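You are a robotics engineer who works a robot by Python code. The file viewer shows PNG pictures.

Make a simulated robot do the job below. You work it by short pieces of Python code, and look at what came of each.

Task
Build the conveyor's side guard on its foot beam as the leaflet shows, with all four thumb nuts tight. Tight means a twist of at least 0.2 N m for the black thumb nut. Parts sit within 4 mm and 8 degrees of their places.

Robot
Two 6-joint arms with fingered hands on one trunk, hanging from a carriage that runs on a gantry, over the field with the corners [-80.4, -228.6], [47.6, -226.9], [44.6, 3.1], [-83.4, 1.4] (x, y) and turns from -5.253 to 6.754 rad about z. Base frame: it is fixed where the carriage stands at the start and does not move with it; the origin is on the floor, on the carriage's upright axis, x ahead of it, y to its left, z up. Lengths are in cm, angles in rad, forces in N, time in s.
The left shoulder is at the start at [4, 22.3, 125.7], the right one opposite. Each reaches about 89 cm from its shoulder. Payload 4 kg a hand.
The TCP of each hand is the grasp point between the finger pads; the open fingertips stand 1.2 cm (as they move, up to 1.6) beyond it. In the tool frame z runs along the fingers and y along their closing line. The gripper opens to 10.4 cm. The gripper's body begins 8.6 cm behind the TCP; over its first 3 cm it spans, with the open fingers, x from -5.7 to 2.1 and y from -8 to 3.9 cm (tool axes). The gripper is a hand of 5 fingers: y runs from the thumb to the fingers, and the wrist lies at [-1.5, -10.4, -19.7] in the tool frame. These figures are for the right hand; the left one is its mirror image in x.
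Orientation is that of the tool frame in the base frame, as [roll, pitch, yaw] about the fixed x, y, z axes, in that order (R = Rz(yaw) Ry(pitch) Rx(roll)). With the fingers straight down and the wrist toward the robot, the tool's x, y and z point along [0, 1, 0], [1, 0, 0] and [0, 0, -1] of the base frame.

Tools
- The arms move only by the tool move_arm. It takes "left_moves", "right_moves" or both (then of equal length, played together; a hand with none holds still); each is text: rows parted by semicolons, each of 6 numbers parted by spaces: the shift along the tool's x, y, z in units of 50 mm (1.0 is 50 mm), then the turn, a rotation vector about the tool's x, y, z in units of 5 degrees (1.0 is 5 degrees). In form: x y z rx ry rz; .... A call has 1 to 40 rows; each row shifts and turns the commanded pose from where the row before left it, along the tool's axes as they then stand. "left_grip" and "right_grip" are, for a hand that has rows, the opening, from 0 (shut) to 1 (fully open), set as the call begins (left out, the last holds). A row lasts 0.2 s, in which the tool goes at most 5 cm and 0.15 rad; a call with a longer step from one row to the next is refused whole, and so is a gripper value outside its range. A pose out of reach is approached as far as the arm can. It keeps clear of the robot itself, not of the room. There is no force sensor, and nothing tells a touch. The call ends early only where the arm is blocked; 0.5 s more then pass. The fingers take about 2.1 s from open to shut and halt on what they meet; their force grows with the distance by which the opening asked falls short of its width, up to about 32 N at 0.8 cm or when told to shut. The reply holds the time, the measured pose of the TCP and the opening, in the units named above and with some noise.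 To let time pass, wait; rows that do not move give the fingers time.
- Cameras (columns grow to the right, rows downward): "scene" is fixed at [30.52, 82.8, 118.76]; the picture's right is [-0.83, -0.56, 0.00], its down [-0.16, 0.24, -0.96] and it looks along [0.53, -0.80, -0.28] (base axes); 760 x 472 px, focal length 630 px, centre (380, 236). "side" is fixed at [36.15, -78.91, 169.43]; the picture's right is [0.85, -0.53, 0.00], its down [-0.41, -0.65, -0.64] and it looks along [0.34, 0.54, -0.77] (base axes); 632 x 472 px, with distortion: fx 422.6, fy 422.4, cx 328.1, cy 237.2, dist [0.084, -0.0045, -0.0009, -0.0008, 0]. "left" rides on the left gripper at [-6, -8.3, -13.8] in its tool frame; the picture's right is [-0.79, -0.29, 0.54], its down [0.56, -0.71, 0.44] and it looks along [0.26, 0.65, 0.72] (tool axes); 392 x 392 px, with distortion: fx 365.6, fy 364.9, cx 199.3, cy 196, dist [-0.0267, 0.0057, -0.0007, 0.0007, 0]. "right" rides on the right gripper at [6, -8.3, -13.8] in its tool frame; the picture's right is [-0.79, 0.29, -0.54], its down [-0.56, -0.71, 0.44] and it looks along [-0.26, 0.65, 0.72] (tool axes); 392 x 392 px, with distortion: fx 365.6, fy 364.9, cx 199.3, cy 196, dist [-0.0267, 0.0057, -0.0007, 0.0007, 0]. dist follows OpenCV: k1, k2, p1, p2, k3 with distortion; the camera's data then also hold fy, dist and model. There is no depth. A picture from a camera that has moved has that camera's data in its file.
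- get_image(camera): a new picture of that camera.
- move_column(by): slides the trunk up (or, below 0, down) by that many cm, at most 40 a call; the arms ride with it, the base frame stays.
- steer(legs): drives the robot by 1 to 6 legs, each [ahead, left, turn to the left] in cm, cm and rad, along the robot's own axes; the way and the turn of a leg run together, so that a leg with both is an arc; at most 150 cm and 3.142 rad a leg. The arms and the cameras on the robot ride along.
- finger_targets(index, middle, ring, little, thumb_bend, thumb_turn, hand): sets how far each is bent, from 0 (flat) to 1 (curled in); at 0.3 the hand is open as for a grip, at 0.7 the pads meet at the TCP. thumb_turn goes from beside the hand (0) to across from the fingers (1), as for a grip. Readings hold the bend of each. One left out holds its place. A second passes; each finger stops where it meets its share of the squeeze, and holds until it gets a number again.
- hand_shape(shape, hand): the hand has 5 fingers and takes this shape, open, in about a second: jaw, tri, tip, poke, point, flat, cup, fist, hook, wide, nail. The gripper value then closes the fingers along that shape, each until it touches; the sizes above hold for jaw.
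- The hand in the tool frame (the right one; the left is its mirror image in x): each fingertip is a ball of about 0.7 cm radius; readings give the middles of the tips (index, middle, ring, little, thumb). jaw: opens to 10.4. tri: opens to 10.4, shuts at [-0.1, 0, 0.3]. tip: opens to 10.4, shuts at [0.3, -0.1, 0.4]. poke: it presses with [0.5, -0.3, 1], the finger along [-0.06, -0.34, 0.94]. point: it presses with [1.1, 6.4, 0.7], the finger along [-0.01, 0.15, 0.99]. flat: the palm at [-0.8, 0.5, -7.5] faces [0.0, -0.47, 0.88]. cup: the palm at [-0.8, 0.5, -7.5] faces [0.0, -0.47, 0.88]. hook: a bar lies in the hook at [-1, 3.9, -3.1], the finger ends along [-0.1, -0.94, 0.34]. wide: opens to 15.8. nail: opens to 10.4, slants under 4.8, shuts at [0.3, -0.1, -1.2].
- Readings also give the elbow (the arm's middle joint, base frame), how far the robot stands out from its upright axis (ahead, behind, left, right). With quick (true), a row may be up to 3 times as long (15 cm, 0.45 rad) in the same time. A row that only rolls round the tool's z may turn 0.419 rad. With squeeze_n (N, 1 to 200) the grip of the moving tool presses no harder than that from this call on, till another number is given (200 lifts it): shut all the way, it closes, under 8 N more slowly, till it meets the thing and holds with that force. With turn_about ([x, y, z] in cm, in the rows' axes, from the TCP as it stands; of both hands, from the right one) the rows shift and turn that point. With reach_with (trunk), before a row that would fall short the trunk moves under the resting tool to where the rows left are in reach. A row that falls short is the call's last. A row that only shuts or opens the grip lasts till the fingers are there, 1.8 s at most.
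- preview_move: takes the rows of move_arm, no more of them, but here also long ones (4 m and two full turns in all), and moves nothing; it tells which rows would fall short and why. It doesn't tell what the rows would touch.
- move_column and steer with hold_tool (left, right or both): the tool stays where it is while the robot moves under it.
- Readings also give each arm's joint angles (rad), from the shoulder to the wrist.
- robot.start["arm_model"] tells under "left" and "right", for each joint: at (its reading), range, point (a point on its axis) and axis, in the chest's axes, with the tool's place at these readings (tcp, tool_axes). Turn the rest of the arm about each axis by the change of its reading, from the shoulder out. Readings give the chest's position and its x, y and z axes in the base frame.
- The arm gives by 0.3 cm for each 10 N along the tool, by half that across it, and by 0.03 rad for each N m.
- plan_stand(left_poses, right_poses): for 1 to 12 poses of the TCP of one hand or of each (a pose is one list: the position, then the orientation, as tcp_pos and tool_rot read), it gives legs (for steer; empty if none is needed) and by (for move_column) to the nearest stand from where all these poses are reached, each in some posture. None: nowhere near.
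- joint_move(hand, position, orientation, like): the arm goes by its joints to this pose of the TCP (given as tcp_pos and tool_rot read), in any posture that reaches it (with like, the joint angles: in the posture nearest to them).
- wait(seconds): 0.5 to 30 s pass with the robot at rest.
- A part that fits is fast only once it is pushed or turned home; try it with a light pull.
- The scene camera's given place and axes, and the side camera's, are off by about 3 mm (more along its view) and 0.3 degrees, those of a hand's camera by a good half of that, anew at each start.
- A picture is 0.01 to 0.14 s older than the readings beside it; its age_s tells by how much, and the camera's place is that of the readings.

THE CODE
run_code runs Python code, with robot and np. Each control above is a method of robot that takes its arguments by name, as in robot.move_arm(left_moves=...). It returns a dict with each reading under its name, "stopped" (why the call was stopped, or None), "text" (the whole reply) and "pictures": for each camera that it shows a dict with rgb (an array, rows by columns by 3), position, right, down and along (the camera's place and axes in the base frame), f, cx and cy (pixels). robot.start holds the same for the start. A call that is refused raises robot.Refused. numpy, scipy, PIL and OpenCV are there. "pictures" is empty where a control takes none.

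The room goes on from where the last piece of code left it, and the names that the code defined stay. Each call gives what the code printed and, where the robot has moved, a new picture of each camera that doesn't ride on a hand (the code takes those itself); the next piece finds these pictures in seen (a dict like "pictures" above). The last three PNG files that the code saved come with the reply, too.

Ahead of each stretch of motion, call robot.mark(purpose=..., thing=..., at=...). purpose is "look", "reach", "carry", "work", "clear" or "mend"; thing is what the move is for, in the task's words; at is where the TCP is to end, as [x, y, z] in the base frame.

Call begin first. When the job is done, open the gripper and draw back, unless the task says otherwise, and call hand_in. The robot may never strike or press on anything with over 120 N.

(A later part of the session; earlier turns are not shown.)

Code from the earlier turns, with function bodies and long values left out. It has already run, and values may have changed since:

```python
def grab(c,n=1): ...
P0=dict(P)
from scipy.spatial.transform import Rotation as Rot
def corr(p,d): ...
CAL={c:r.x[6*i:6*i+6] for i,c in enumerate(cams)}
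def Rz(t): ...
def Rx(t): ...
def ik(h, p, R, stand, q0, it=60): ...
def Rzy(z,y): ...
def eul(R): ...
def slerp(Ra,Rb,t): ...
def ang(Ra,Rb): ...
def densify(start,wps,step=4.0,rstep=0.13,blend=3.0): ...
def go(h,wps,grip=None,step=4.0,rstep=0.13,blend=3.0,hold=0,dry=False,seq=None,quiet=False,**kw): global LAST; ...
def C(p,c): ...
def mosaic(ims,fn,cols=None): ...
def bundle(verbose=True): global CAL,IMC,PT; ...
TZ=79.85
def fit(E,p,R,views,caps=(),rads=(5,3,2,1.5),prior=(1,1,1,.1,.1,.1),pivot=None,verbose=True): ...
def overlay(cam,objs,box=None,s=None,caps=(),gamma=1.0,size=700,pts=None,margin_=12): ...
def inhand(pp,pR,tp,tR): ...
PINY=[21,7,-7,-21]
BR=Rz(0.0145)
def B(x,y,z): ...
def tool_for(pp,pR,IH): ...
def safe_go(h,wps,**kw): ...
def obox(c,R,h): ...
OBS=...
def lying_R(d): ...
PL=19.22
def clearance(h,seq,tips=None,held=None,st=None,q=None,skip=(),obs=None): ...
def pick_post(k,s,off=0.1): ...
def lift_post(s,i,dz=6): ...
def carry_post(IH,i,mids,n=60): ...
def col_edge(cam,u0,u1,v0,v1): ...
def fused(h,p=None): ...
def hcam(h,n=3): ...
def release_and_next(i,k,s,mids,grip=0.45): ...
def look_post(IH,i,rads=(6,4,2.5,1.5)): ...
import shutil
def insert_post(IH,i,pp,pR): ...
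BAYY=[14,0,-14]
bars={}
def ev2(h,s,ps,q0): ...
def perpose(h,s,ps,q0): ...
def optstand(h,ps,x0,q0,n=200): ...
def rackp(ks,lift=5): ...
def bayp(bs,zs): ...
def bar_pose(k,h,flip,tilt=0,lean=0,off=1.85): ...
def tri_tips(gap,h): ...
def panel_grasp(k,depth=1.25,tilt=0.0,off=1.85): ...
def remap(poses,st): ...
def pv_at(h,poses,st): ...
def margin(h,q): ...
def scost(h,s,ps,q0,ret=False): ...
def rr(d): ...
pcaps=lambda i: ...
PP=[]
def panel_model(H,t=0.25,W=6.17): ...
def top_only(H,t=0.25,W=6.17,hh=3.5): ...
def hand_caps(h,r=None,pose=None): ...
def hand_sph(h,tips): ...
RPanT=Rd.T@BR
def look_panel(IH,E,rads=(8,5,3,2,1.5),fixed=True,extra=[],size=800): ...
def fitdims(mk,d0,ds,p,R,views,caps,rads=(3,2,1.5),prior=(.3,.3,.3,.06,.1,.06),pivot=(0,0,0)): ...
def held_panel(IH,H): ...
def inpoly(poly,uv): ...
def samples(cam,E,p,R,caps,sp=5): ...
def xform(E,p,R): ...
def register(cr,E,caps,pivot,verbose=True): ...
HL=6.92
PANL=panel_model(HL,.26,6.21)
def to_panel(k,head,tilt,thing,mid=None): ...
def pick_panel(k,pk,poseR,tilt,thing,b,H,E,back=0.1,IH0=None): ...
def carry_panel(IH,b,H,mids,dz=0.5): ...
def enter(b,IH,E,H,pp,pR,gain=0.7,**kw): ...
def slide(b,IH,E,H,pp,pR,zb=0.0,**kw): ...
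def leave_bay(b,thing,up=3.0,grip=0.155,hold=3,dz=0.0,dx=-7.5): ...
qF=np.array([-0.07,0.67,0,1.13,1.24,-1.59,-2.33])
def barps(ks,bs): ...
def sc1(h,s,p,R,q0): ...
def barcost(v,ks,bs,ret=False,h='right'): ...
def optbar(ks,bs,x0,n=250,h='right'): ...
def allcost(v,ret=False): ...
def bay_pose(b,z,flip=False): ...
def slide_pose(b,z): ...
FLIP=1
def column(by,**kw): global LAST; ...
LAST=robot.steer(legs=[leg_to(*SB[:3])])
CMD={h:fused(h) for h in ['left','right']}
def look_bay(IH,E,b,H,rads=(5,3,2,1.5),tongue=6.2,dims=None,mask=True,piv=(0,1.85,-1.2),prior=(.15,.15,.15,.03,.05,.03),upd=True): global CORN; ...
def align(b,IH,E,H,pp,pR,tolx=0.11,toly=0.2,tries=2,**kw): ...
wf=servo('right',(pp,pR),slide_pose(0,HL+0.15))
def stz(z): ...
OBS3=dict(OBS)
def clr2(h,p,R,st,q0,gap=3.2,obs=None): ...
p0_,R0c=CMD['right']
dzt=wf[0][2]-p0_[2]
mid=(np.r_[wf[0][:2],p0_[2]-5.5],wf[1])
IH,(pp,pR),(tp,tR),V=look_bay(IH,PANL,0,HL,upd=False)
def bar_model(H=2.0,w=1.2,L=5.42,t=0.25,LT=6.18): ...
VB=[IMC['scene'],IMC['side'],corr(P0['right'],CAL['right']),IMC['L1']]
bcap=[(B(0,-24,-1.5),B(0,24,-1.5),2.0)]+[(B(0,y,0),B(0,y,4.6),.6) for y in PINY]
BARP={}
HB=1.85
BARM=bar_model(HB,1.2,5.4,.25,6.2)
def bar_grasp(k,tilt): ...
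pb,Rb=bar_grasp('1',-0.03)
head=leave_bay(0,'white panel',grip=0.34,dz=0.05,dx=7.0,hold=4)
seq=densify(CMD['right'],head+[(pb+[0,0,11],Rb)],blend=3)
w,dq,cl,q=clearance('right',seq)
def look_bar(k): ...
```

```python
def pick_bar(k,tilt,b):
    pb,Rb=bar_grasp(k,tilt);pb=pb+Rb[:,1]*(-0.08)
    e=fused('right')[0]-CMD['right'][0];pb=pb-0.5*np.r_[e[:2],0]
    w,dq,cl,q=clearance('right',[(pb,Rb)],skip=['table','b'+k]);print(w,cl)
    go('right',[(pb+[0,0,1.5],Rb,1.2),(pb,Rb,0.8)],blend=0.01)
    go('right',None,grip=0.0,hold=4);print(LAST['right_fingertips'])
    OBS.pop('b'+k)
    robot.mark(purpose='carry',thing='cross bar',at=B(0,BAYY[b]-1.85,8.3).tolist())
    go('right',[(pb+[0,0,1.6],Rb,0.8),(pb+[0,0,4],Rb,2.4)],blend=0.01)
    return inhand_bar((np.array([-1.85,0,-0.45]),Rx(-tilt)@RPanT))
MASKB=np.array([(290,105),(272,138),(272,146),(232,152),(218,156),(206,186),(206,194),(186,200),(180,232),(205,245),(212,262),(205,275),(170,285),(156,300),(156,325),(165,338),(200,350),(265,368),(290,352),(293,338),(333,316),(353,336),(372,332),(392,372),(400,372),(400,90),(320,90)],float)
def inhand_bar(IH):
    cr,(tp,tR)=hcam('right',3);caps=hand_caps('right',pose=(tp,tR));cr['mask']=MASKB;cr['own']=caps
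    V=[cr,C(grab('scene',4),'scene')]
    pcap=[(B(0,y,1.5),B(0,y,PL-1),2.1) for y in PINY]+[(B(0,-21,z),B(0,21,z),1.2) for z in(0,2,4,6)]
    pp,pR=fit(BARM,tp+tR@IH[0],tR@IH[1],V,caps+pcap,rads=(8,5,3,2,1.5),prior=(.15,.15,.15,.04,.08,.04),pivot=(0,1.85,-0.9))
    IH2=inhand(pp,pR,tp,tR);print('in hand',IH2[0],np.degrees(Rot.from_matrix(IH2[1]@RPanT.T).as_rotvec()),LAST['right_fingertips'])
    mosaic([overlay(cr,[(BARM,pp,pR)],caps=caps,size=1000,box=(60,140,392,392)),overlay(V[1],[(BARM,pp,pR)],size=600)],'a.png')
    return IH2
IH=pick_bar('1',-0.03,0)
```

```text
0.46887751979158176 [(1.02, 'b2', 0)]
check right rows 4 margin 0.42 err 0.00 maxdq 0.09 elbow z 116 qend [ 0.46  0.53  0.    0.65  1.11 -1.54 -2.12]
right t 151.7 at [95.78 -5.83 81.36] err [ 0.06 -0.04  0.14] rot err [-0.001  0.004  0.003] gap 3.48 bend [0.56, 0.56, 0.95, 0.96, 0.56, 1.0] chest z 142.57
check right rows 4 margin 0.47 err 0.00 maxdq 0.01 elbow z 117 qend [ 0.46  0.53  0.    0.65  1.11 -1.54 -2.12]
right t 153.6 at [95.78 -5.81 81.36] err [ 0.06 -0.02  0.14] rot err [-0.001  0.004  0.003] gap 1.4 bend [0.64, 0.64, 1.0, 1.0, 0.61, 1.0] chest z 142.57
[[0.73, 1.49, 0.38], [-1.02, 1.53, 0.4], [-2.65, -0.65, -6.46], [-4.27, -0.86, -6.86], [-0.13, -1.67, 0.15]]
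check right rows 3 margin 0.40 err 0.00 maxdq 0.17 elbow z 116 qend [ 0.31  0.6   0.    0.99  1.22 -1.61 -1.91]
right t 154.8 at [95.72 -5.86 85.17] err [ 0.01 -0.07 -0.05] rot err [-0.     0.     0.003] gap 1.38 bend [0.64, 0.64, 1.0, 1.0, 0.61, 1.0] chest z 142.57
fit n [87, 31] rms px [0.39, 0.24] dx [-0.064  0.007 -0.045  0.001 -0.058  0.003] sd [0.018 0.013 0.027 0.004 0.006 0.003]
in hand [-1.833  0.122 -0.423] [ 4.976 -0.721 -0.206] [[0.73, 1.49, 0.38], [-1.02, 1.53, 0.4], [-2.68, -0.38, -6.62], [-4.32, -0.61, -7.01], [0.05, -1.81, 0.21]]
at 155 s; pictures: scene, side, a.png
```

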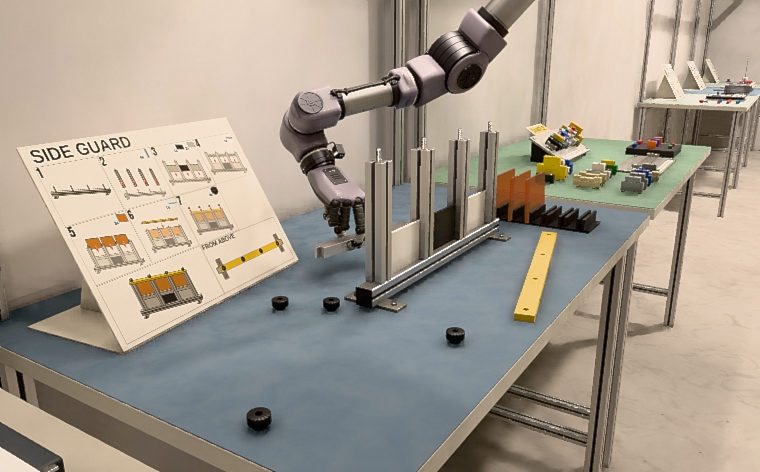

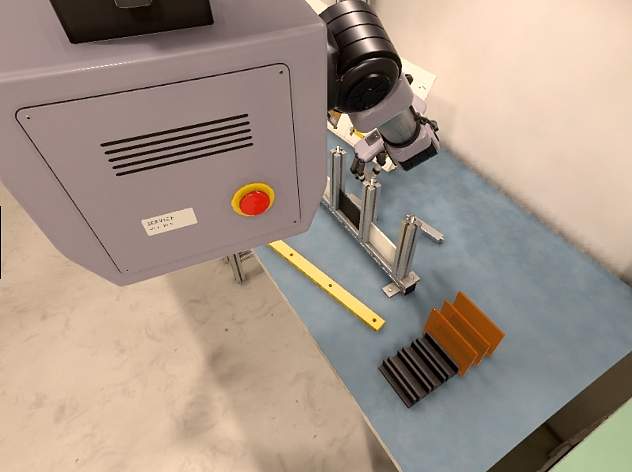

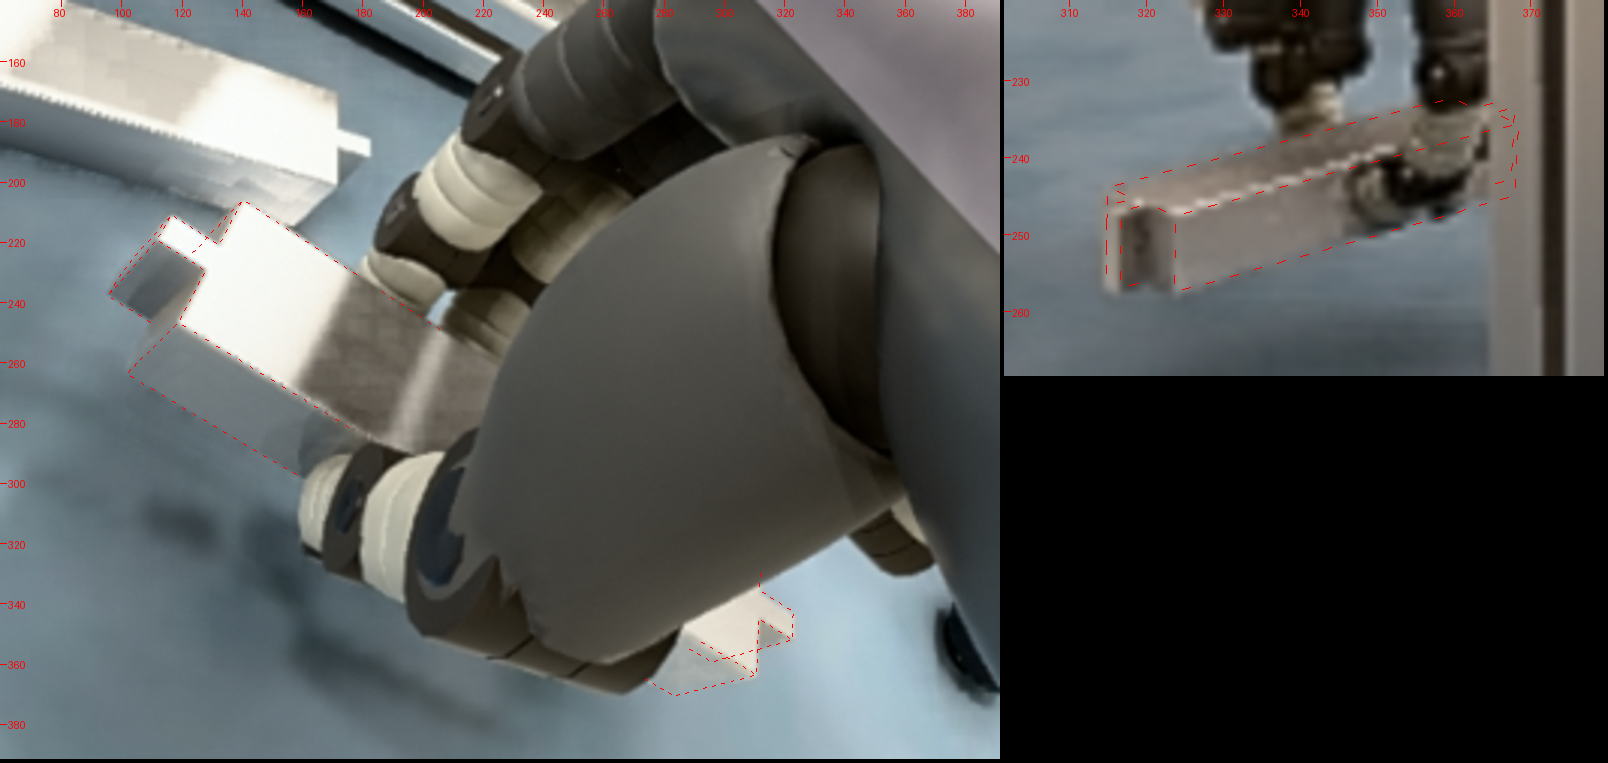

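```python
def held_bar(IH):
    X=np.array([(x,y,-.92) for y in np.linspace(-4.7,4.7,8) for x in(-.35,.35)]+[(0,y,-z) for y in(-5.9,5.9) for z in(.3,.9,1.55)]);return X@IH[1].T+IH[0],np.r_[np.full(16,1.0),np.full(6,.35)]
for b in range(3):
    th,Rh=tool_for(*bay_pose(b,PL+HB+0.5),IH);ts,Rs_=tool_for(*slide_pose(b,7+HB),IH)
    for z in (152,155,158,161):
        print(b,z,[ (round(margin('right',q),2) if e<.05 else -round(e,1),q[[0,1,3]].round(2).tolist()) for q,e in [ik('right',p,R,stz(z),qF) for p,R in[(th+[0,0,2.7],Rh),(ts,Rs_)]]],clr2('right',ts,Rs_,stz(z),qF,2.0)[-1])
```

```text
0 152 [(np.float64(0.15), [0.15, 0.58, 1.73]), (np.float64(0.31), [0.24, 0.36, 1.16])] (7.0, 'S2')
0 155 [(np.float64(0.17), [0.15, 0.53, 1.65]), (np.float64(0.38), [0.3, 0.33, 0.98])] (8.5, 'S0')
0 158 [(np.float64(0.19), [0.15, 0.48, 1.56]), (np.float64(0.47), [0.41, 0.3, 0.71])] (8.2, 'S0')
0 161 [(np.float64(0.22), [0.17, 0.44, 1.45]), (np.float64(-1.2), [0.69, 0.27, 0.09])] 2
1 152 [(np.float64(0.44), [-0.47, 1.17, 2.07]), (np.float64(0.46), [-0.23, 0.58, 1.59])] (8.7, 'S3')
1 155 [(np.float64(0.51), [-0.41, 1.0, 2.0]), (np.float64(0.46), [-0.17, 0.52, 1.46])] (8.8, 'S1')
1 158 [(np.float64(0.57), [-0.36, 0.87, 1.92]), (np.float64(0.48), [-0.11, 0.46, 1.31])] (8.5, 'S1')
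1 161 [(np.float64(0.51), [-0.32, 0.76, 1.83]), (np.float64(0.51), [-0.03, 0.42, 1.13])] (8.3, 'S1')
2 152 [(np.float64(-7.2), [-1.09, 1.86, 2.06]), (np.float64(0.47), [-0.68, 0.83, 1.77])] (8.7, 'S2')
2 155 [(np.float64(-3.2), [-1.15, 1.93, 1.97]), (np.float64(0.56), [-0.59, 0.72, 1.65])] (8.6, 'S2')
2 158 [(np.float64(-0.4), [-1.15, 1.64, 2.03]), (np.float64(0.64), [-0.51, 0.63, 1.51])] (8.4, 'S2')
2 161 [(np.float64(0.24), [-0.92, 1.2, 1.99]), (np.float64(0.67), [-0.42, 0.56, 1.36])] (8.2, 'S2')
at 155 s; pictures: none, as the robot has not moved
```

```python
def carry_bar(IH,b,mids):
    th,Rh=tool_for(*bay_pose(b,PL+HB+0.55),IH);Ra=CMD['right'][1]
    wps=[(np.array(m[:3],float),slerp(Ra,Rh,m[3])) for m in mids]+[(th+[4.5,0,3.4],Rh),(th+[0,0,2.9],Rh,2.5),(th+[0,0,0.8],Rh,1.2),(th,Rh,0.8)]
    seq=densify(CMD['right'],wps,blend=3)
    w,dq,cl,q=clearance('right',seq,held=held_bar(IH));print(w,dq,cl[-8:],min(cl[1:-4]))
    if w<0.03 or dq>0.45 or min(cl[1:-4])[0]<0.8: raise Exception('path')
    safe_go('right',None,seq=seq)
BK=dict(mask=MASKB,piv=(0,1.85,-0.9),prior=(.15,.15,.15,.05,.03,.03))
column(152-LAST['chest position'][2])
carry_bar(IH,0,[[94,-5.5,103,.5]])
IH,(pp,pR),(tp,tR),V=look_bay(IH,BARM,0,HB,rads=(6,4,2.5,1.5),**BK)
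```

```text
column 142.57 -> 151.97 None []
  right err [ 0.07 -0.11 -0.02]
0.1507685008268227 0.19484174131755616 [(6.24, 'P1', 1), (5.24, 'P1', 2), (4.38, 'P1', 3), (2.82, 'S1', 4), (1.37, 'S1', 5), (0.62, 'S1', 6), (0.41, 'S1', 7), (0.41, 'S1', 8)] (2.82, 'S1', 4)
check right rows 9 margin 0.15 err 0.00 maxdq 0.19 elbow z 123 qend [ 0.15  0.53  0.    1.66  1.3  -1.84 -1.52]
right t 158.8 at [ 82.63  -4.49 104.66] err [-0.04 -0.27  0.16] rot err [-0.001  0.001  0.001] gap 1.39 bend [0.64, 0.65, 1.0, 1.0, 0.61, 1.0] chest z 151.97
fit n [120] rms px [0.18] dx [-0.046  0.033 -0.142  0.004  0.001  0.001] sd [0.016 0.007 0.048 0.001 0.002 0.002]
 post 0 top moved [-0.018  0.007  0.   ] yaw -0.0
 post 1 top moved [ 0.002  0.    -0.   ] yaw 0.8
fit n [78, 28, 13] rms px [0.43, 0.47, 0.46] dx [-0.005 -0.076  0.018  0.     0.022 -0.045] sd [0.017 0.008 0.021 0.003 0.006 0.003]
in hand [-1.754  0.026 -0.448] [ 3.702 -0.858  2.376]
+y lower corner rel slot [ 0.33  -0.381  0.819]
-y lower corner rel slot [-0.249 -0.311  0.882]
tilt [-0.223  1.28  -2.47 ]
at 159 s; pictures: scene, side, a.png
```

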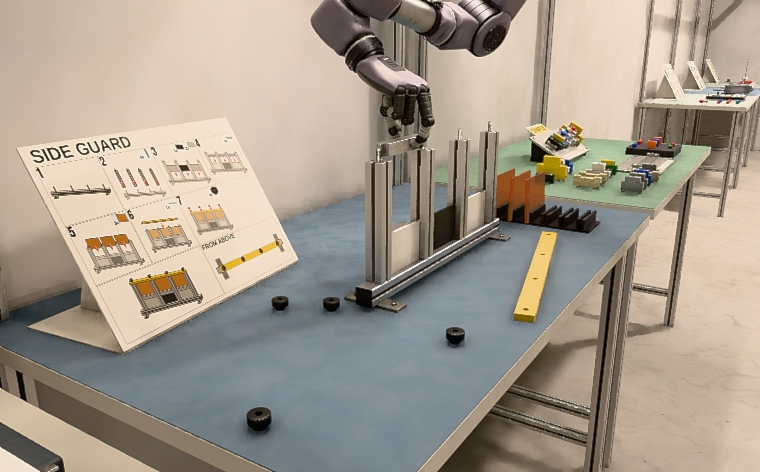

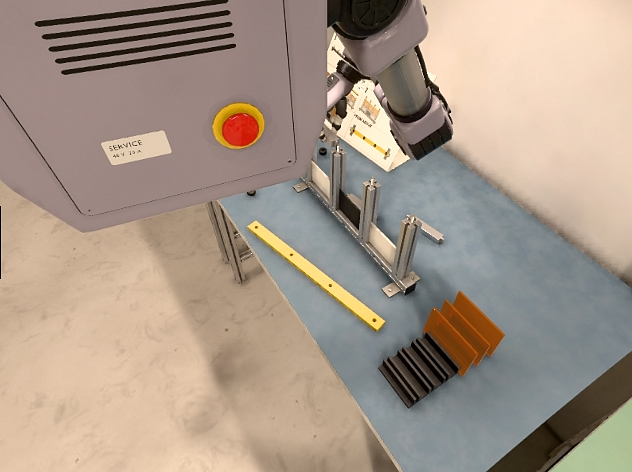

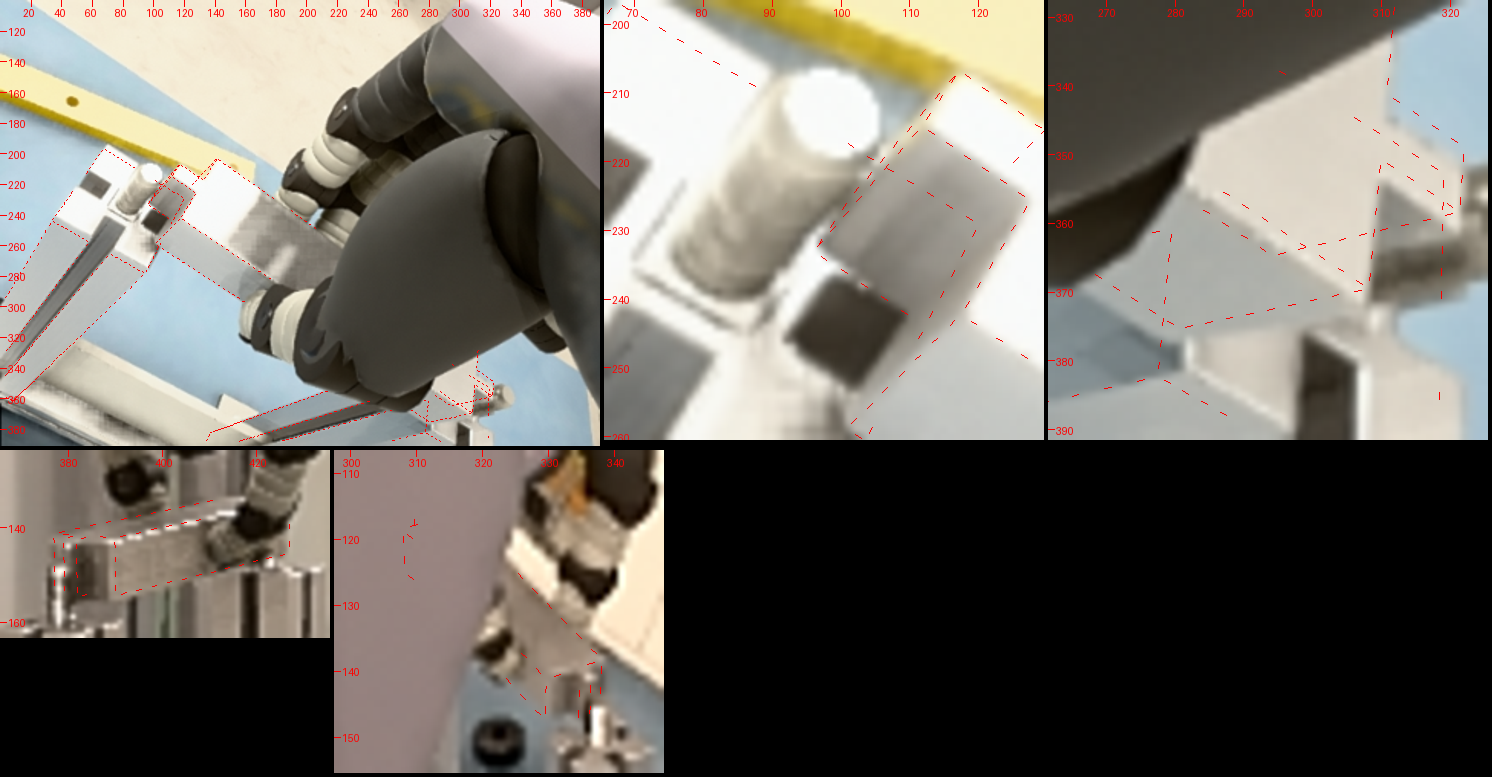

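```python
IH,(pp,pR),(tp,tR),V=align(0,IH,BARM,HB,pp,pR,tolx=0.1,toly=0.13,**BK)
shutil.copy('a.png','b.png')
IH,(pp,pR),(tp,tR),V=enter(0,IH,BARM,HB,pp,pR,**BK)
```

```text
check right rows 3 margin 0.12 err 0.00 maxdq 0.04 elbow z 123 qend [ 0.17  0.5   0.    1.64  1.24 -1.88 -1.57]
right t 159.7 at [ 82.68  -3.97 103.91] err [ 0.01 -0.1  -0.02] rot err [-0.002 -0.003  0.002] gap 1.39 bend [0.64, 0.65, 1.0, 1.0, 0.61, 1.0] chest z 151.97
fit n [138] rms px [0.28] dx [-0.083  0.116 -0.089  0.003 -0.001 -0.005] sd [0.014 0.006 0.036 0.001 0.001 0.002]
 post 0 top moved [-0.057  0.027 -0.   ] yaw 1.2
 post 1 top moved [-0.002  0.005  0.003] yaw 1.1
fit n [94, 24, 13] rms px [0.33, 0.4, 0.27] dx [ 0.098 -0.016  0.061  0.003 -0.015 -0.013] sd [0.015 0.009 0.02  0.003 0.005 0.002]
in hand [-1.728 -0.075 -0.519] [ 4.545 -0.993  3.098]
+y lower corner rel slot [ 0.315 -0.018  0.25 ]
-y lower corner rel slot [0.22  0.063 0.235]
tilt [ 0.095 -0.958 -0.075]
check right rows 2 margin 0.12 err 0.00 maxdq 0.02 elbow z 123 qend [ 0.17  0.5   0.    1.63  1.25 -1.89 -1.58]
right t 160.4 at [ 82.63  -4.   104.06] err [ 0.19 -0.11  0.09] rot err [-0.003  0.     0.002] gap 1.39 bend [0.64, 0.65, 1.0, 1.0, 0.61, 1.0] chest z 151.97
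fit n [140] rms px [0.18] dx [ 0.035  0.082 -0.036  0.002 -0.002 -0.003] sd [0.011 0.006 0.02  0.001 0.002 0.002]
 post 0 top moved [0.031 0.008 0.   ] yaw 0.3
 post 1 top moved [-0.001 -0.    -0.001] yaw 1.1
fit n [100, 27, 13] rms px [0.35, 0.45, 0.47] dx [ 0.018 -0.002  0.036 -0.015  0.006  0.001] sd [0.015 0.008 0.021 0.003 0.005 0.002]
in hand [-1.738 -0.096 -0.528] [ 4.162 -0.125  3.065]
+y lower corner rel slot [ 0.019 -0.034  0.096]
-y lower corner rel slot [0.025 0.056 0.283]
tilt [-0.83   0.584  0.295]
check right rows 4 margin 0.13 err 0.00 maxdq 0.01 elbow z 122 qend [ 0.16  0.49  0.    1.62  1.23 -1.87 -1.6 ]
right t 161.5 at [ 82.62  -4.01 103.23] err [ 0.22 -0.1   0.11] rot err [0.    0.001 0.001] gap 1.38 bend [0.64, 0.65, 1.0, 1.0, 0.61, 1.0] chest z 151.97
fit n [143] rms px [0.22] dx [-0.103  0.043 -0.075  0.003 -0.005 -0.002] sd [0.011 0.006 0.023 0.001 0.002 0.002]
 post 0 top moved [-0.101  0.105 -0.002] yaw 0.6
 post 1 top moved [-0.     0.003 -0.001] yaw 0.9
fit n [90, 24, 12] rms px [0.37, 0.39, 0.4] dx [-0.047  0.043 -0.076  0.014 -0.008  0.012] sd [0.016 0.008 0.021 0.003 0.005 0.002]
in hand [-1.774 -0.027 -0.472] [ 4.646 -0.869  2.347]
+y lower corner rel slot [ 0.036 -0.045 -0.551]
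-y lower corner rel slot [ 0.06   0.149 -0.683]
tilt [ 0.658 -0.012  0.834]
at 162 s; pictures: scene, side, b.png, a.png
```

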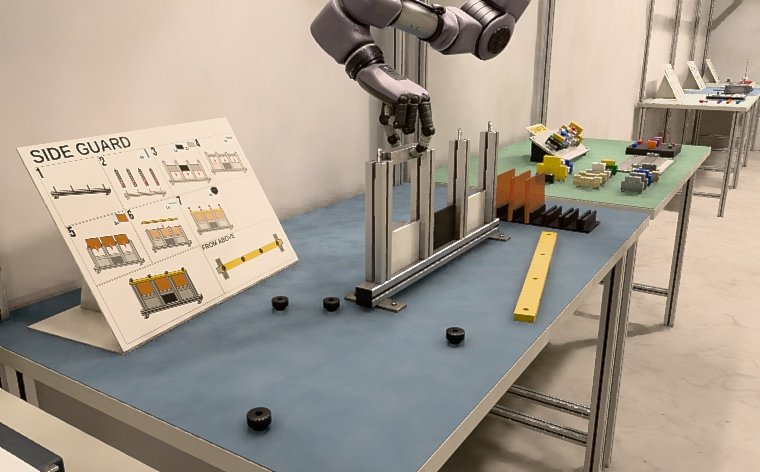

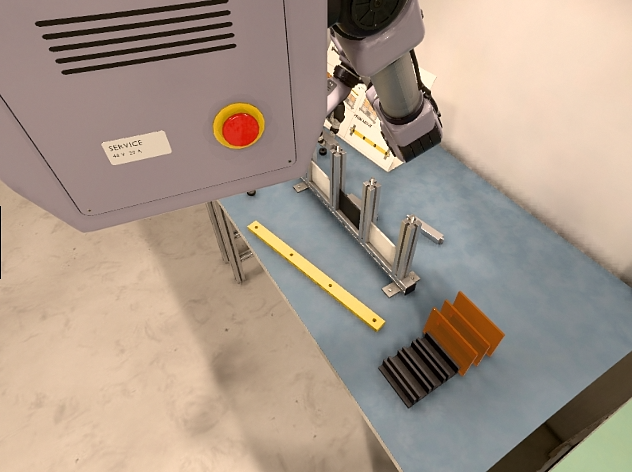

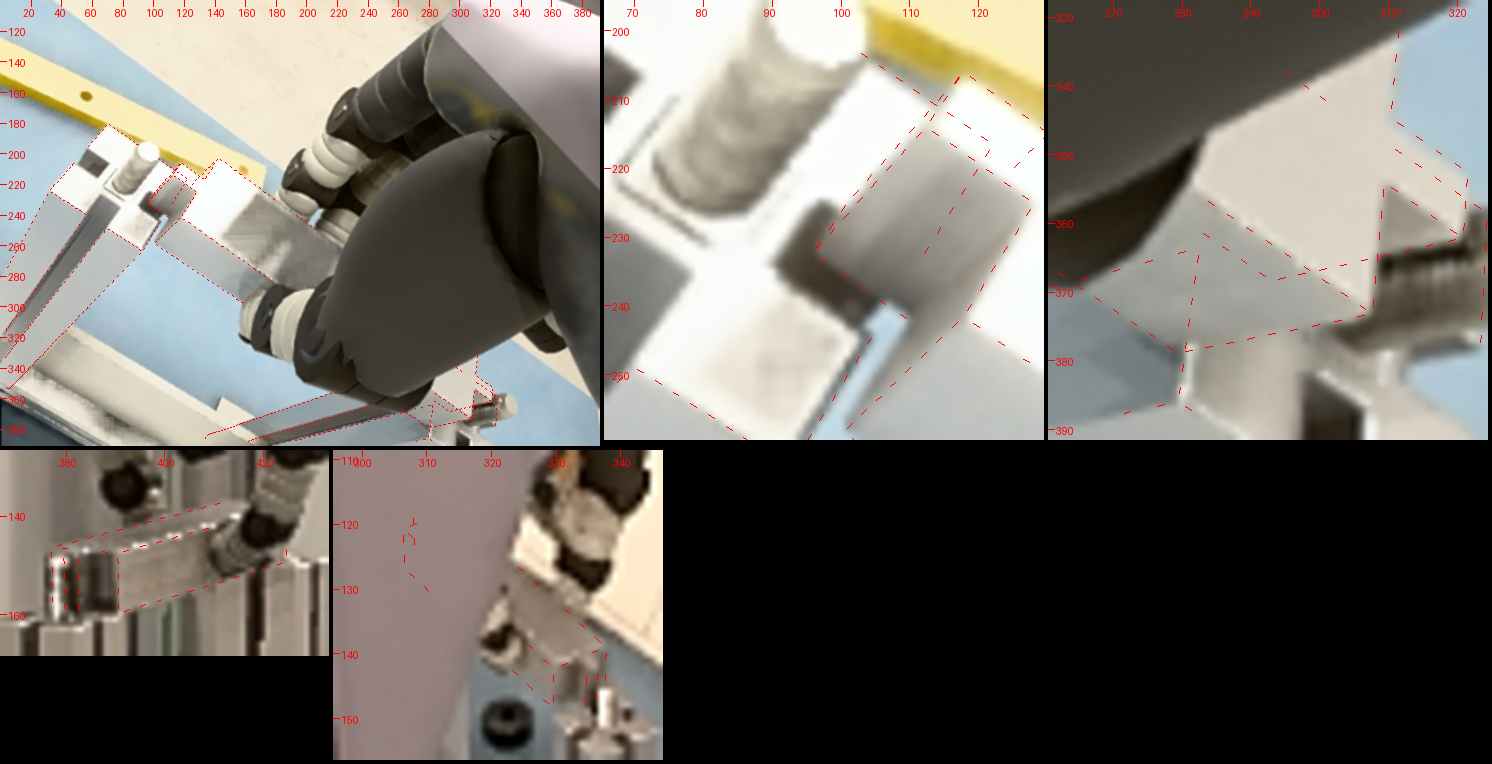

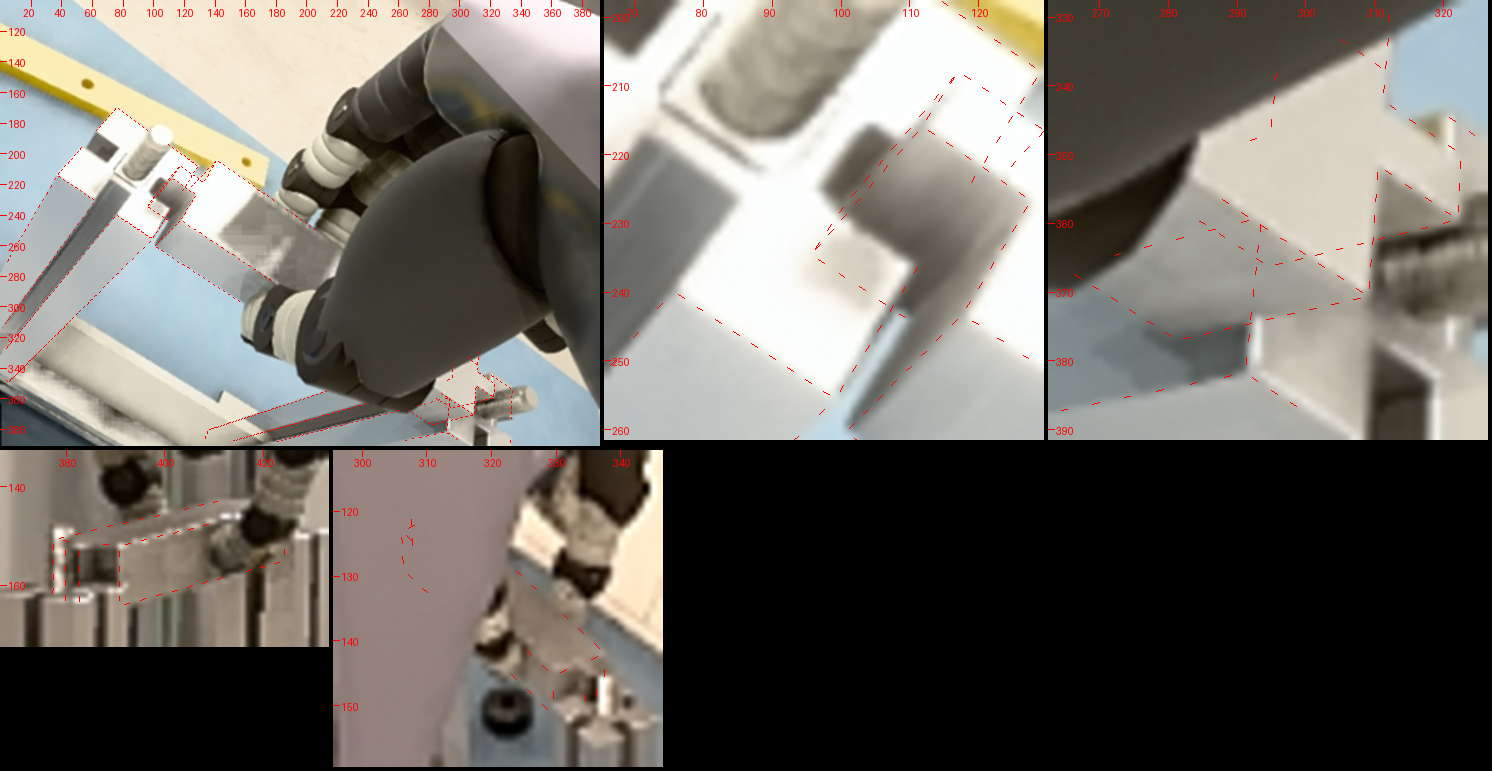

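```python
def slide_pose(b,z):
    a=B(0,PINY[b]-0.03,z);c=B(0,PINY[b+1]-0.03,z)
    return (a+c)/2,BR@Rz(np.pi*FLIP)
IH,(pp,pR),(tp,tR),V=slide(0,IH,BARM,HB,pp,pR,zb=7.08,**BK)
```

```text
0.15095578462383918 (1.03, 'P0', 5)
check right rows 9 margin 0.14 err 0.00 maxdq 0.08 elbow z 121 qend [ 0.26  0.34  0.    1.16  1.   -1.71 -1.94]
right t 163.6 at [82.55 -3.97 91.91] err [0.08 0.04 0.26] rot err [-0.001  0.002  0.005] gap 1.39 bend [0.64, 0.65, 1.0, 1.0, 0.61, 1.0] chest z 151.98
fit n [110] rms px [0.19] dx [ 0.018  0.028  0.018 -0.001  0.001 -0.004] sd [0.029 0.01  0.033 0.001 0.002 0.004]
fit n [50, 15, 6] rms px [0.37, 0.28, 0.41] dx [ 0.027  0.022  0.076  0.007 -0.014  0.004] sd [0.021 0.016 0.026 0.007 0.007 0.005]
in hand [-1.788 -0.029 -0.56 ] [ 5.457 -1.227  2.105]
+y lower corner rel slot [  0.082   0.04  -11.875]
-y lower corner rel slot [  0.055   0.234 -11.991]
tilt [ 0.591 -1.18   0.595]
at 164 s; pictures: scene, side, a.png
```

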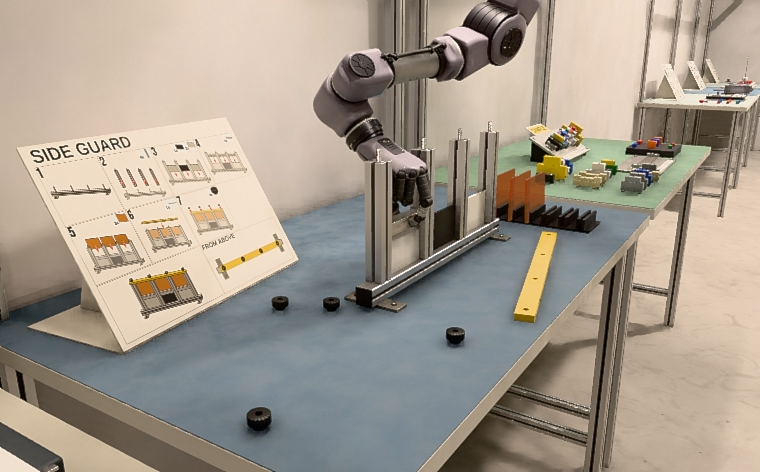

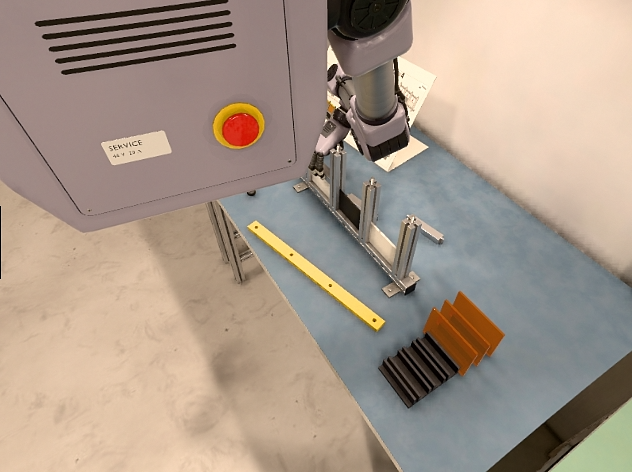

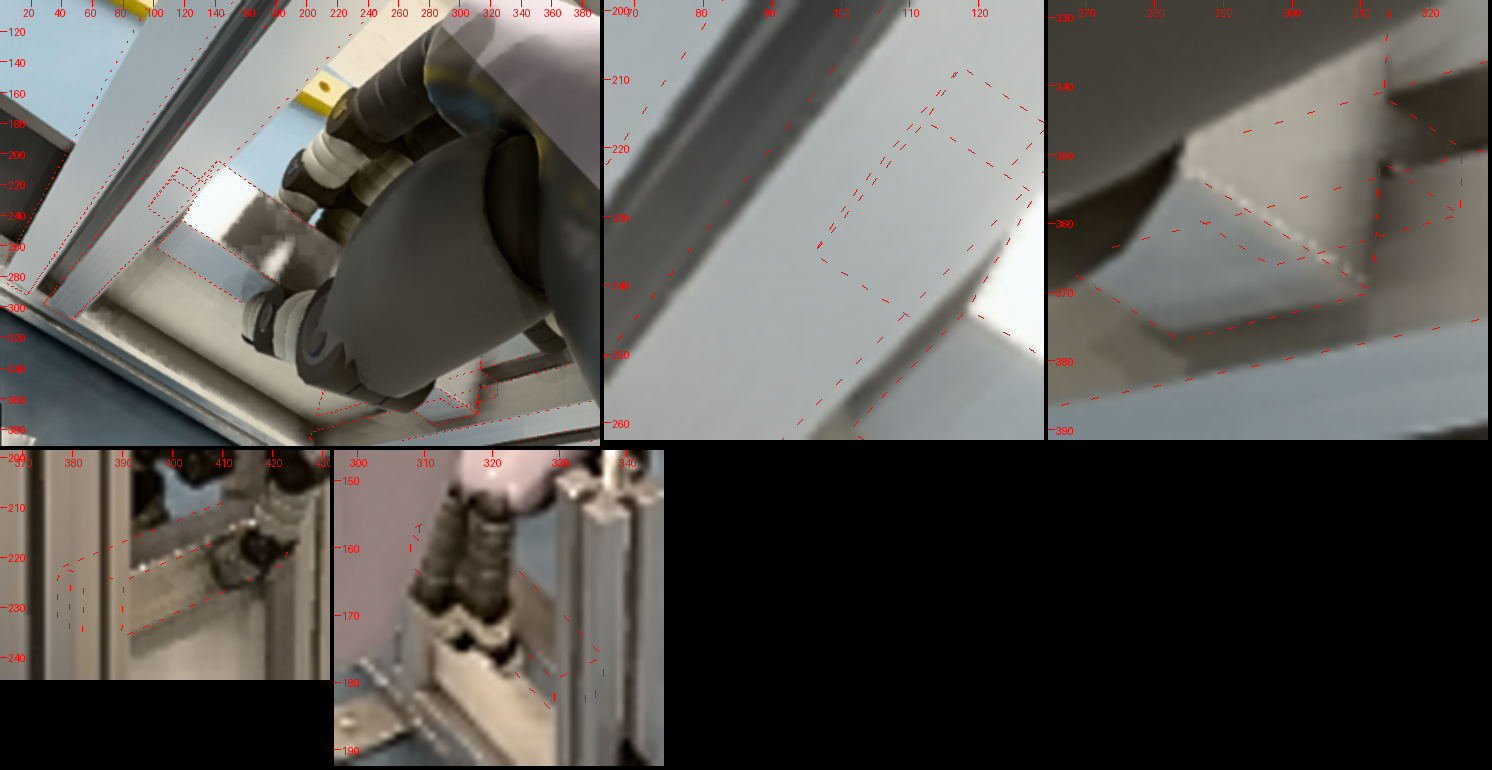

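```python
OBS['bar0']=obox(B(0,BAYY[0],8.15),BR,(1.2,5.4,.95))
def next_bar(b,k,tilt,zt,dx=7.5,mids=()):
    pb,Rb=bar_grasp(k,tilt);dzc=LAST['chest position'][2]-zt
    head=leave_bay(b,'cross bar',grip=0.34,dz=0.15,dx=dx,hold=4,up=2.4)
    seq=densify(CMD['right'],head+[(np.array(m[:3],float),slerp(CMD['right'][1],Rb,m[3])) for m in mids]+[(pb+[0,0,3.5+dzc],Rb)],blend=3)
    w,dq,cl,q=clearance('right',seq);print(w,dq,cl)
    c2=[clearance('right',[(pb+[0,0,3.5+d],Rb)],st=stz(zt+d),q=q,skip=['table','b'+k])[2][0] for d in np.linspace(dzc,0,4)]
    c3=clearance('right',[(pb,Rb)],st=stz(zt),q=q,skip=['table','b'+k]);print(c2,c3[:3])
    if min(min(cl[2:])[0],min(c2)[0],c3[2][0][0])<0.7 or w<0.05: raise Exception('tight')
    robot.mark(purpose='reach',thing='cross bar',at=pb.tolist())
    safe_go('right',None,seq=seq)
    column(-dzc)
    look_bar(k)
next_bar(0,'2',-0.1,146.3,dx=8.0)
```

```text
check right rows 4 margin 0.29 err 0.00 maxdq 0.01 elbow z 121 qend [ 0.25  0.35  0.    1.16  1.   -1.72 -1.93]
right t 164.9 at [82.55 -3.98 91.9 ] err [0.08 0.04 0.09] rot err [-0.001  0.002  0.006] gap 3.67 bend [0.56, 0.57, 0.98, 0.99, 0.57, 1.0] chest z 151.97
0.23171374380539356 0.09747730906689145 [(0.51, 'bar0', 0), (0.75, 'bar0', 1), (1.08, 'bar0', 2), (1.46, 'P1', 3), (1.49, 'P1', 4), (1.41, 'P1', 5), (2.37, 'P1', 6)]
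[(2.37, 'P1', 0), (2.37, 'P1', 0), (2.37, 'P1', 0), (2.37, 'P1', 0)] (np.float64(0.3217604317567855), np.float64(0.2706926897542856), [(1.51, 'beam', 0)])
check right rows 7 margin 0.23 err 0.00 maxdq 0.10 elbow z 121 qend [ 0.15  0.53  0.    1.08  1.14 -1.75 -2.21]
right t 166.8 at [ 90.48 -13.63  90.56] err [ 0.14 -0.11  0.16] rot err [-0.002  0.002 -0.001] gap 3.6 bend [0.56, 0.57, 0.95, 0.96, 0.55, 1.0] chest z 151.97
column 151.97 -> 146.17 None []
  right err [-0.08 -0.    0.25]
fit n [70] rms px [0.33] dx [-0.327  0.112 -0.044  0.002 -0.021  0.001] sd [0.037 0.01  0.052 0.004 0.008 0.005]
2 [ 89.626 -11.602  81.685] [-0.002 -0.021  0.187] was [ 89.954 -11.714  81.729] tool [-0.079 -0.003  0.25 ]
[[0.83, 2.46, 0.34], [-1.0, 2.41, 0.41], [-2.62, -0.66, -5.69], [-4.24, -1.03, -6.16], [0.0, -2.62, 0.31]]
at 168 s; pictures: scene, side, a.png
```

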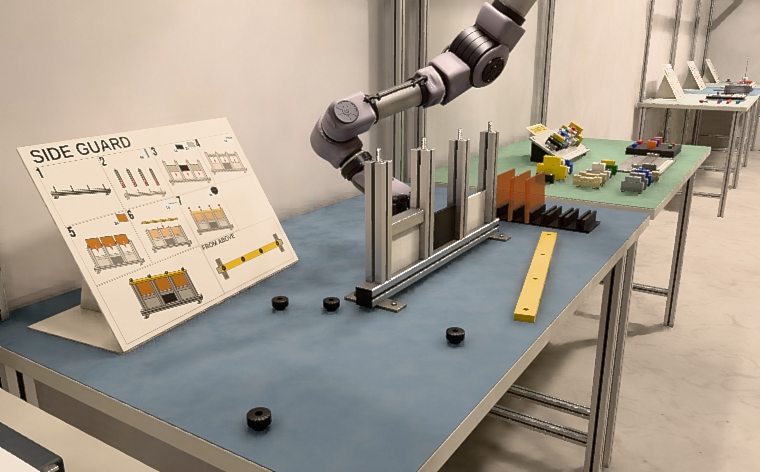

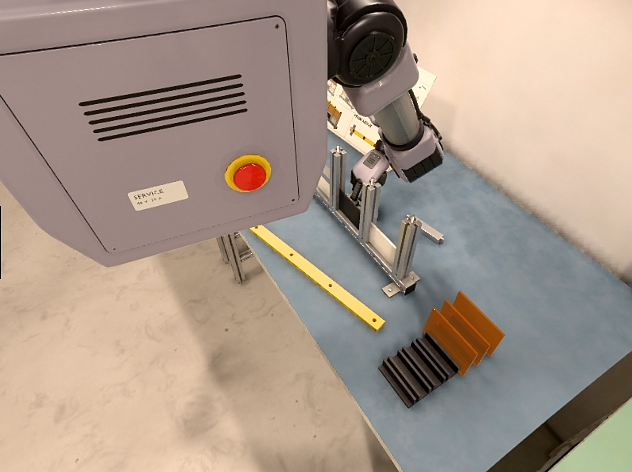

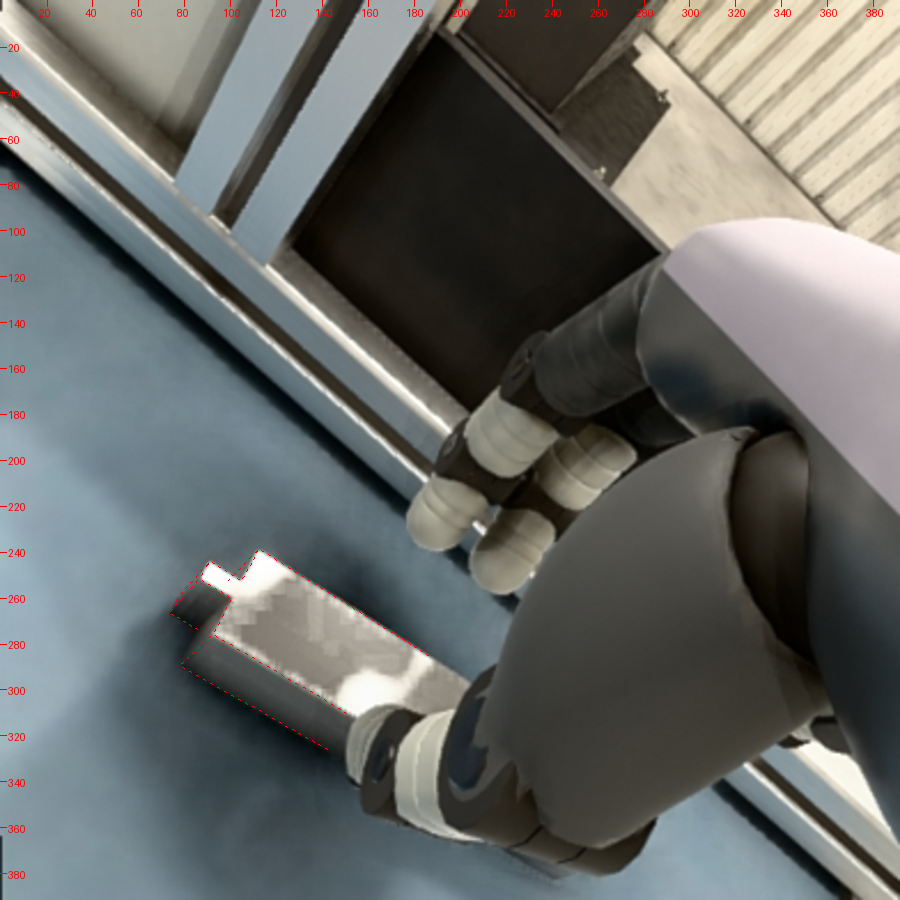

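```python
BARP['2']=(BARP['2'][0]+[0.1,0,0],BARP['2'][1])
IH=pick_bar('2',-0.1,1)
```

```text
0.31832960513214714 [(1.42, 'beam', 0)]
check right rows 4 margin 0.27 err 0.00 maxdq 0.08 elbow z 117 qend [ 0.27  0.47  0.    0.82  1.04 -1.69 -2.36]
right t 169.3 at [ 90.25 -13.31  81.49] err [0.02 0.08 0.28] rot err [-0.005 -0.001 -0.004] gap 3.66 bend [0.56, 0.57, 0.95, 0.96, 0.55, 1.0] chest z 146.18
check right rows 4 margin 0.32 err 0.00 maxdq 0.01 elbow z 117 qend [ 0.27  0.47  0.    0.82  1.04 -1.69 -2.36]
right t 171.2 at [ 90.21 -13.33  81.44] err [-0.01  0.07  0.23] rot err [-0.006 -0.001 -0.005] gap 1.47 bend [0.65, 0.65, 1.0, 1.0, 0.62, 1.0] chest z 146.17
[[0.72, 1.4, 0.36], [-0.96, 1.58, 0.34], [-2.64, -0.63, -6.44], [-4.23, -0.97, -6.76], [0.02, -1.81, 0.26]]
check right rows 3 margin 0.24 err 0.00 maxdq 0.16 elbow z 117 qend [ 0.14  0.54  0.    1.12  1.16 -1.76 -2.19]
right t 172.3 at [ 90.27 -13.31  85.28] err [0.04 0.08 0.07] rot err [-0.005  0.001 -0.002] gap 1.45 bend [0.65, 0.65, 1.0, 1.0, 0.62, 1.0] chest z 146.17
fit n [83] rms px [0.32] dx [-0.081 -0.031 -0.137  0.014 -0.016  0.004] sd [0.04  0.01  0.046 0.005 0.007 0.004]
in hand [-1.825  0.096 -0.322] [ 6.78  -0.588 -0.235] [[0.72, 1.4, 0.36], [-1.06, 1.56, 0.32], [-2.77, -0.56, -6.52], [-4.34, -0.7, -7.14], [-0.08, -1.82, 0.23]]
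at 172 s; pictures: scene, side, a.png
```

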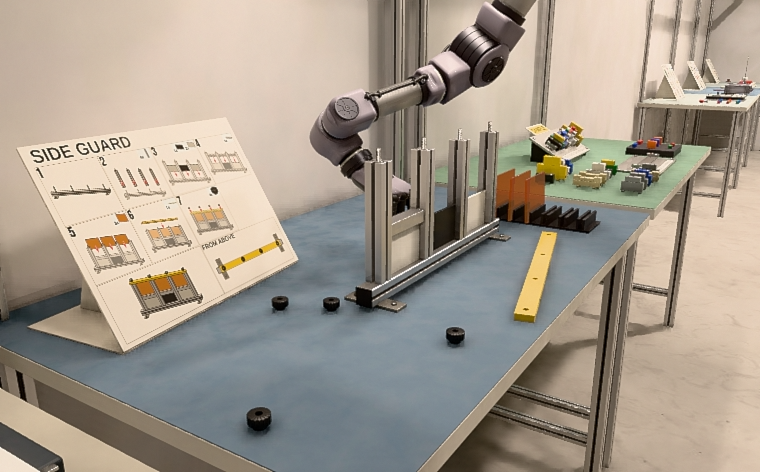

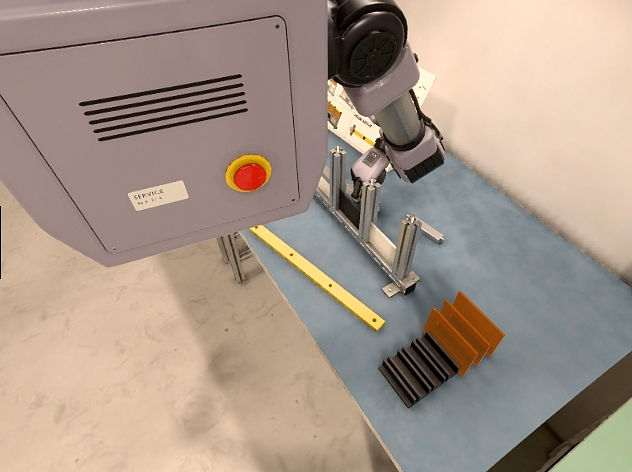

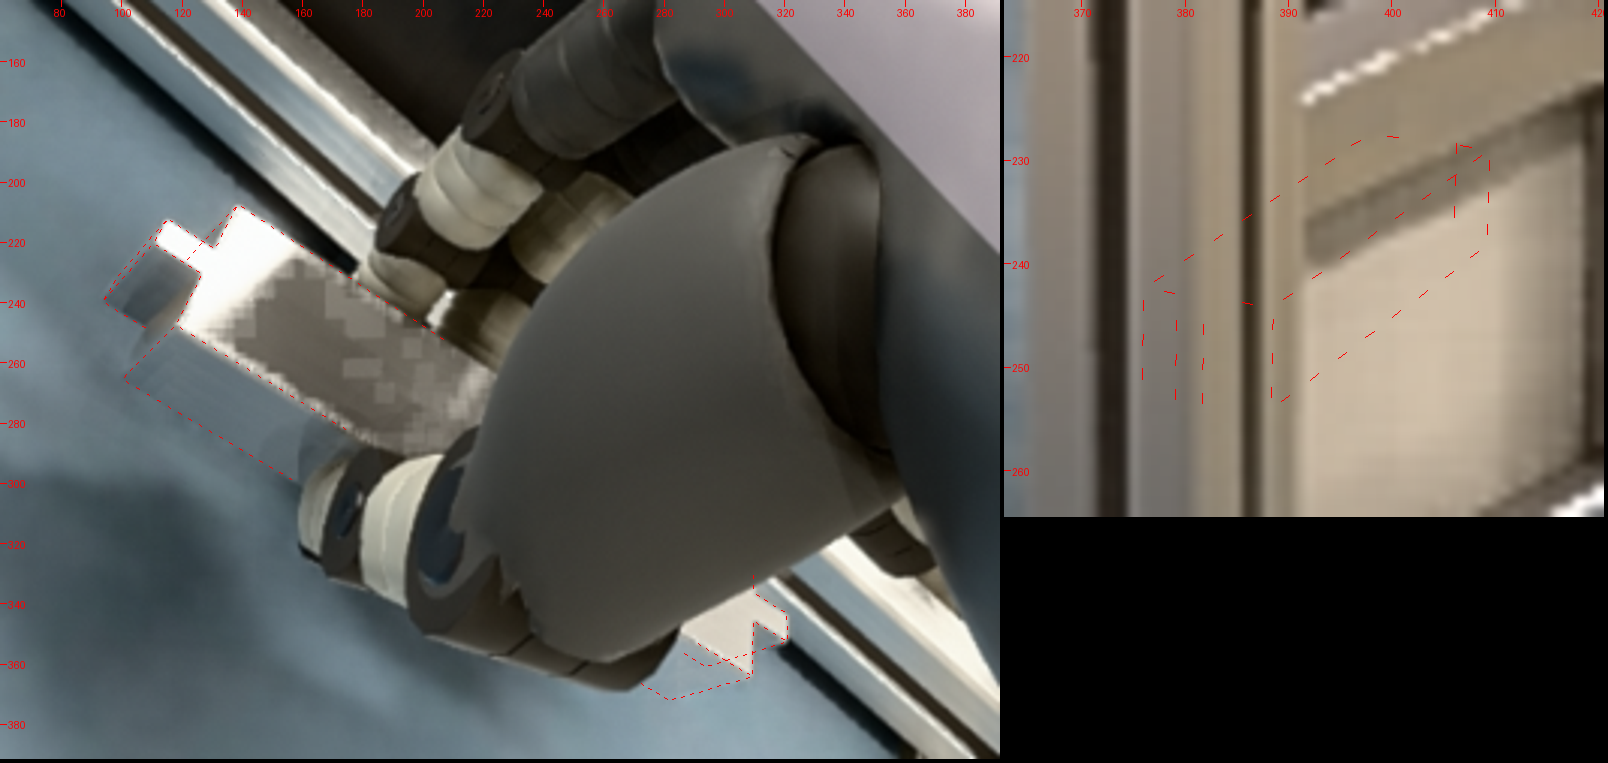

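```python
def reset_posts():
    for i in range(4): PP[i]=(B(0.01,PINY[i]-0.04,0),BR)
reset_posts()
def drift(IH,deg=1.8):
    Rr_=Rz(np.radians(deg));return (Rr_@IH[0]+[0.03,-0.05,-0.05],Rr_@IH[1])
column(154.5-LAST['chest position'][2])
IHd=drift(IH)
carry_bar(IHd,1,[[90.5,-15,101,.4]])
IH,(pp,pR),(tp,tR),V=look_bay(drift(IH,1.0),BARM,1,HB,rads=(7,4,2.5,1.5),**BK)
```

```text
column 146.17 -> 154.62 None []
  right err [-0.07 -0.01 -0.1 ]
0.23511154482065555 0.20889359281447994 [(3.9, 'P1', 1), (3.23, 'P1', 2), (3.55, 'S1', 3), (2.66, 'S2', 4), (1.29, 'S2', 5), (0.57, 'S2', 6), (0.41, 'S2', 7), (0.41, 'S2', 8)] (2.66, 'S2', 4)
check right rows 9 margin 0.24 err 0.00 maxdq 0.21 elbow z 127 qend [-0.35  0.88  0.    1.91  1.59 -1.46 -1.62]
right t 176.2 at [ 82.86 -18.24 104.68] err [-0.   -0.07  0.12] rot err [0.001 0.003 0.   ] gap 1.39 bend [0.64, 0.66, 1.0, 1.0, 0.62, 1.0] chest z 154.63
fit n [134] rms px [0.19] dx [-0.012 -0.046  0.081  0.003 -0.003 -0.001] sd [0.013 0.005 0.026 0.001 0.002 0.001]
 post 1 top moved [ 0.004 -0.001  0.001] yaw -0.1
 post 2 top moved [-0.003 -0.004 -0.002] yaw 0.2
fit n [83, 20, 18] rms px [0.47, 0.34, 0.39] dx [-0.02  -0.154  0.076 -0.019  0.019 -0.041] sd [0.019 0.009 0.021 0.004 0.006 0.004]
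in hand [-1.657 -0.046 -0.419] [5.648 0.381 3.162]
+y lower corner rel slot [ 0.174 -0.141  0.45 ]
-y lower corner rel slot [-0.121 -0.133  0.669]
tilt [-0.981  1.519 -1.409]
at 176 s; pictures: scene, side, a.png
```

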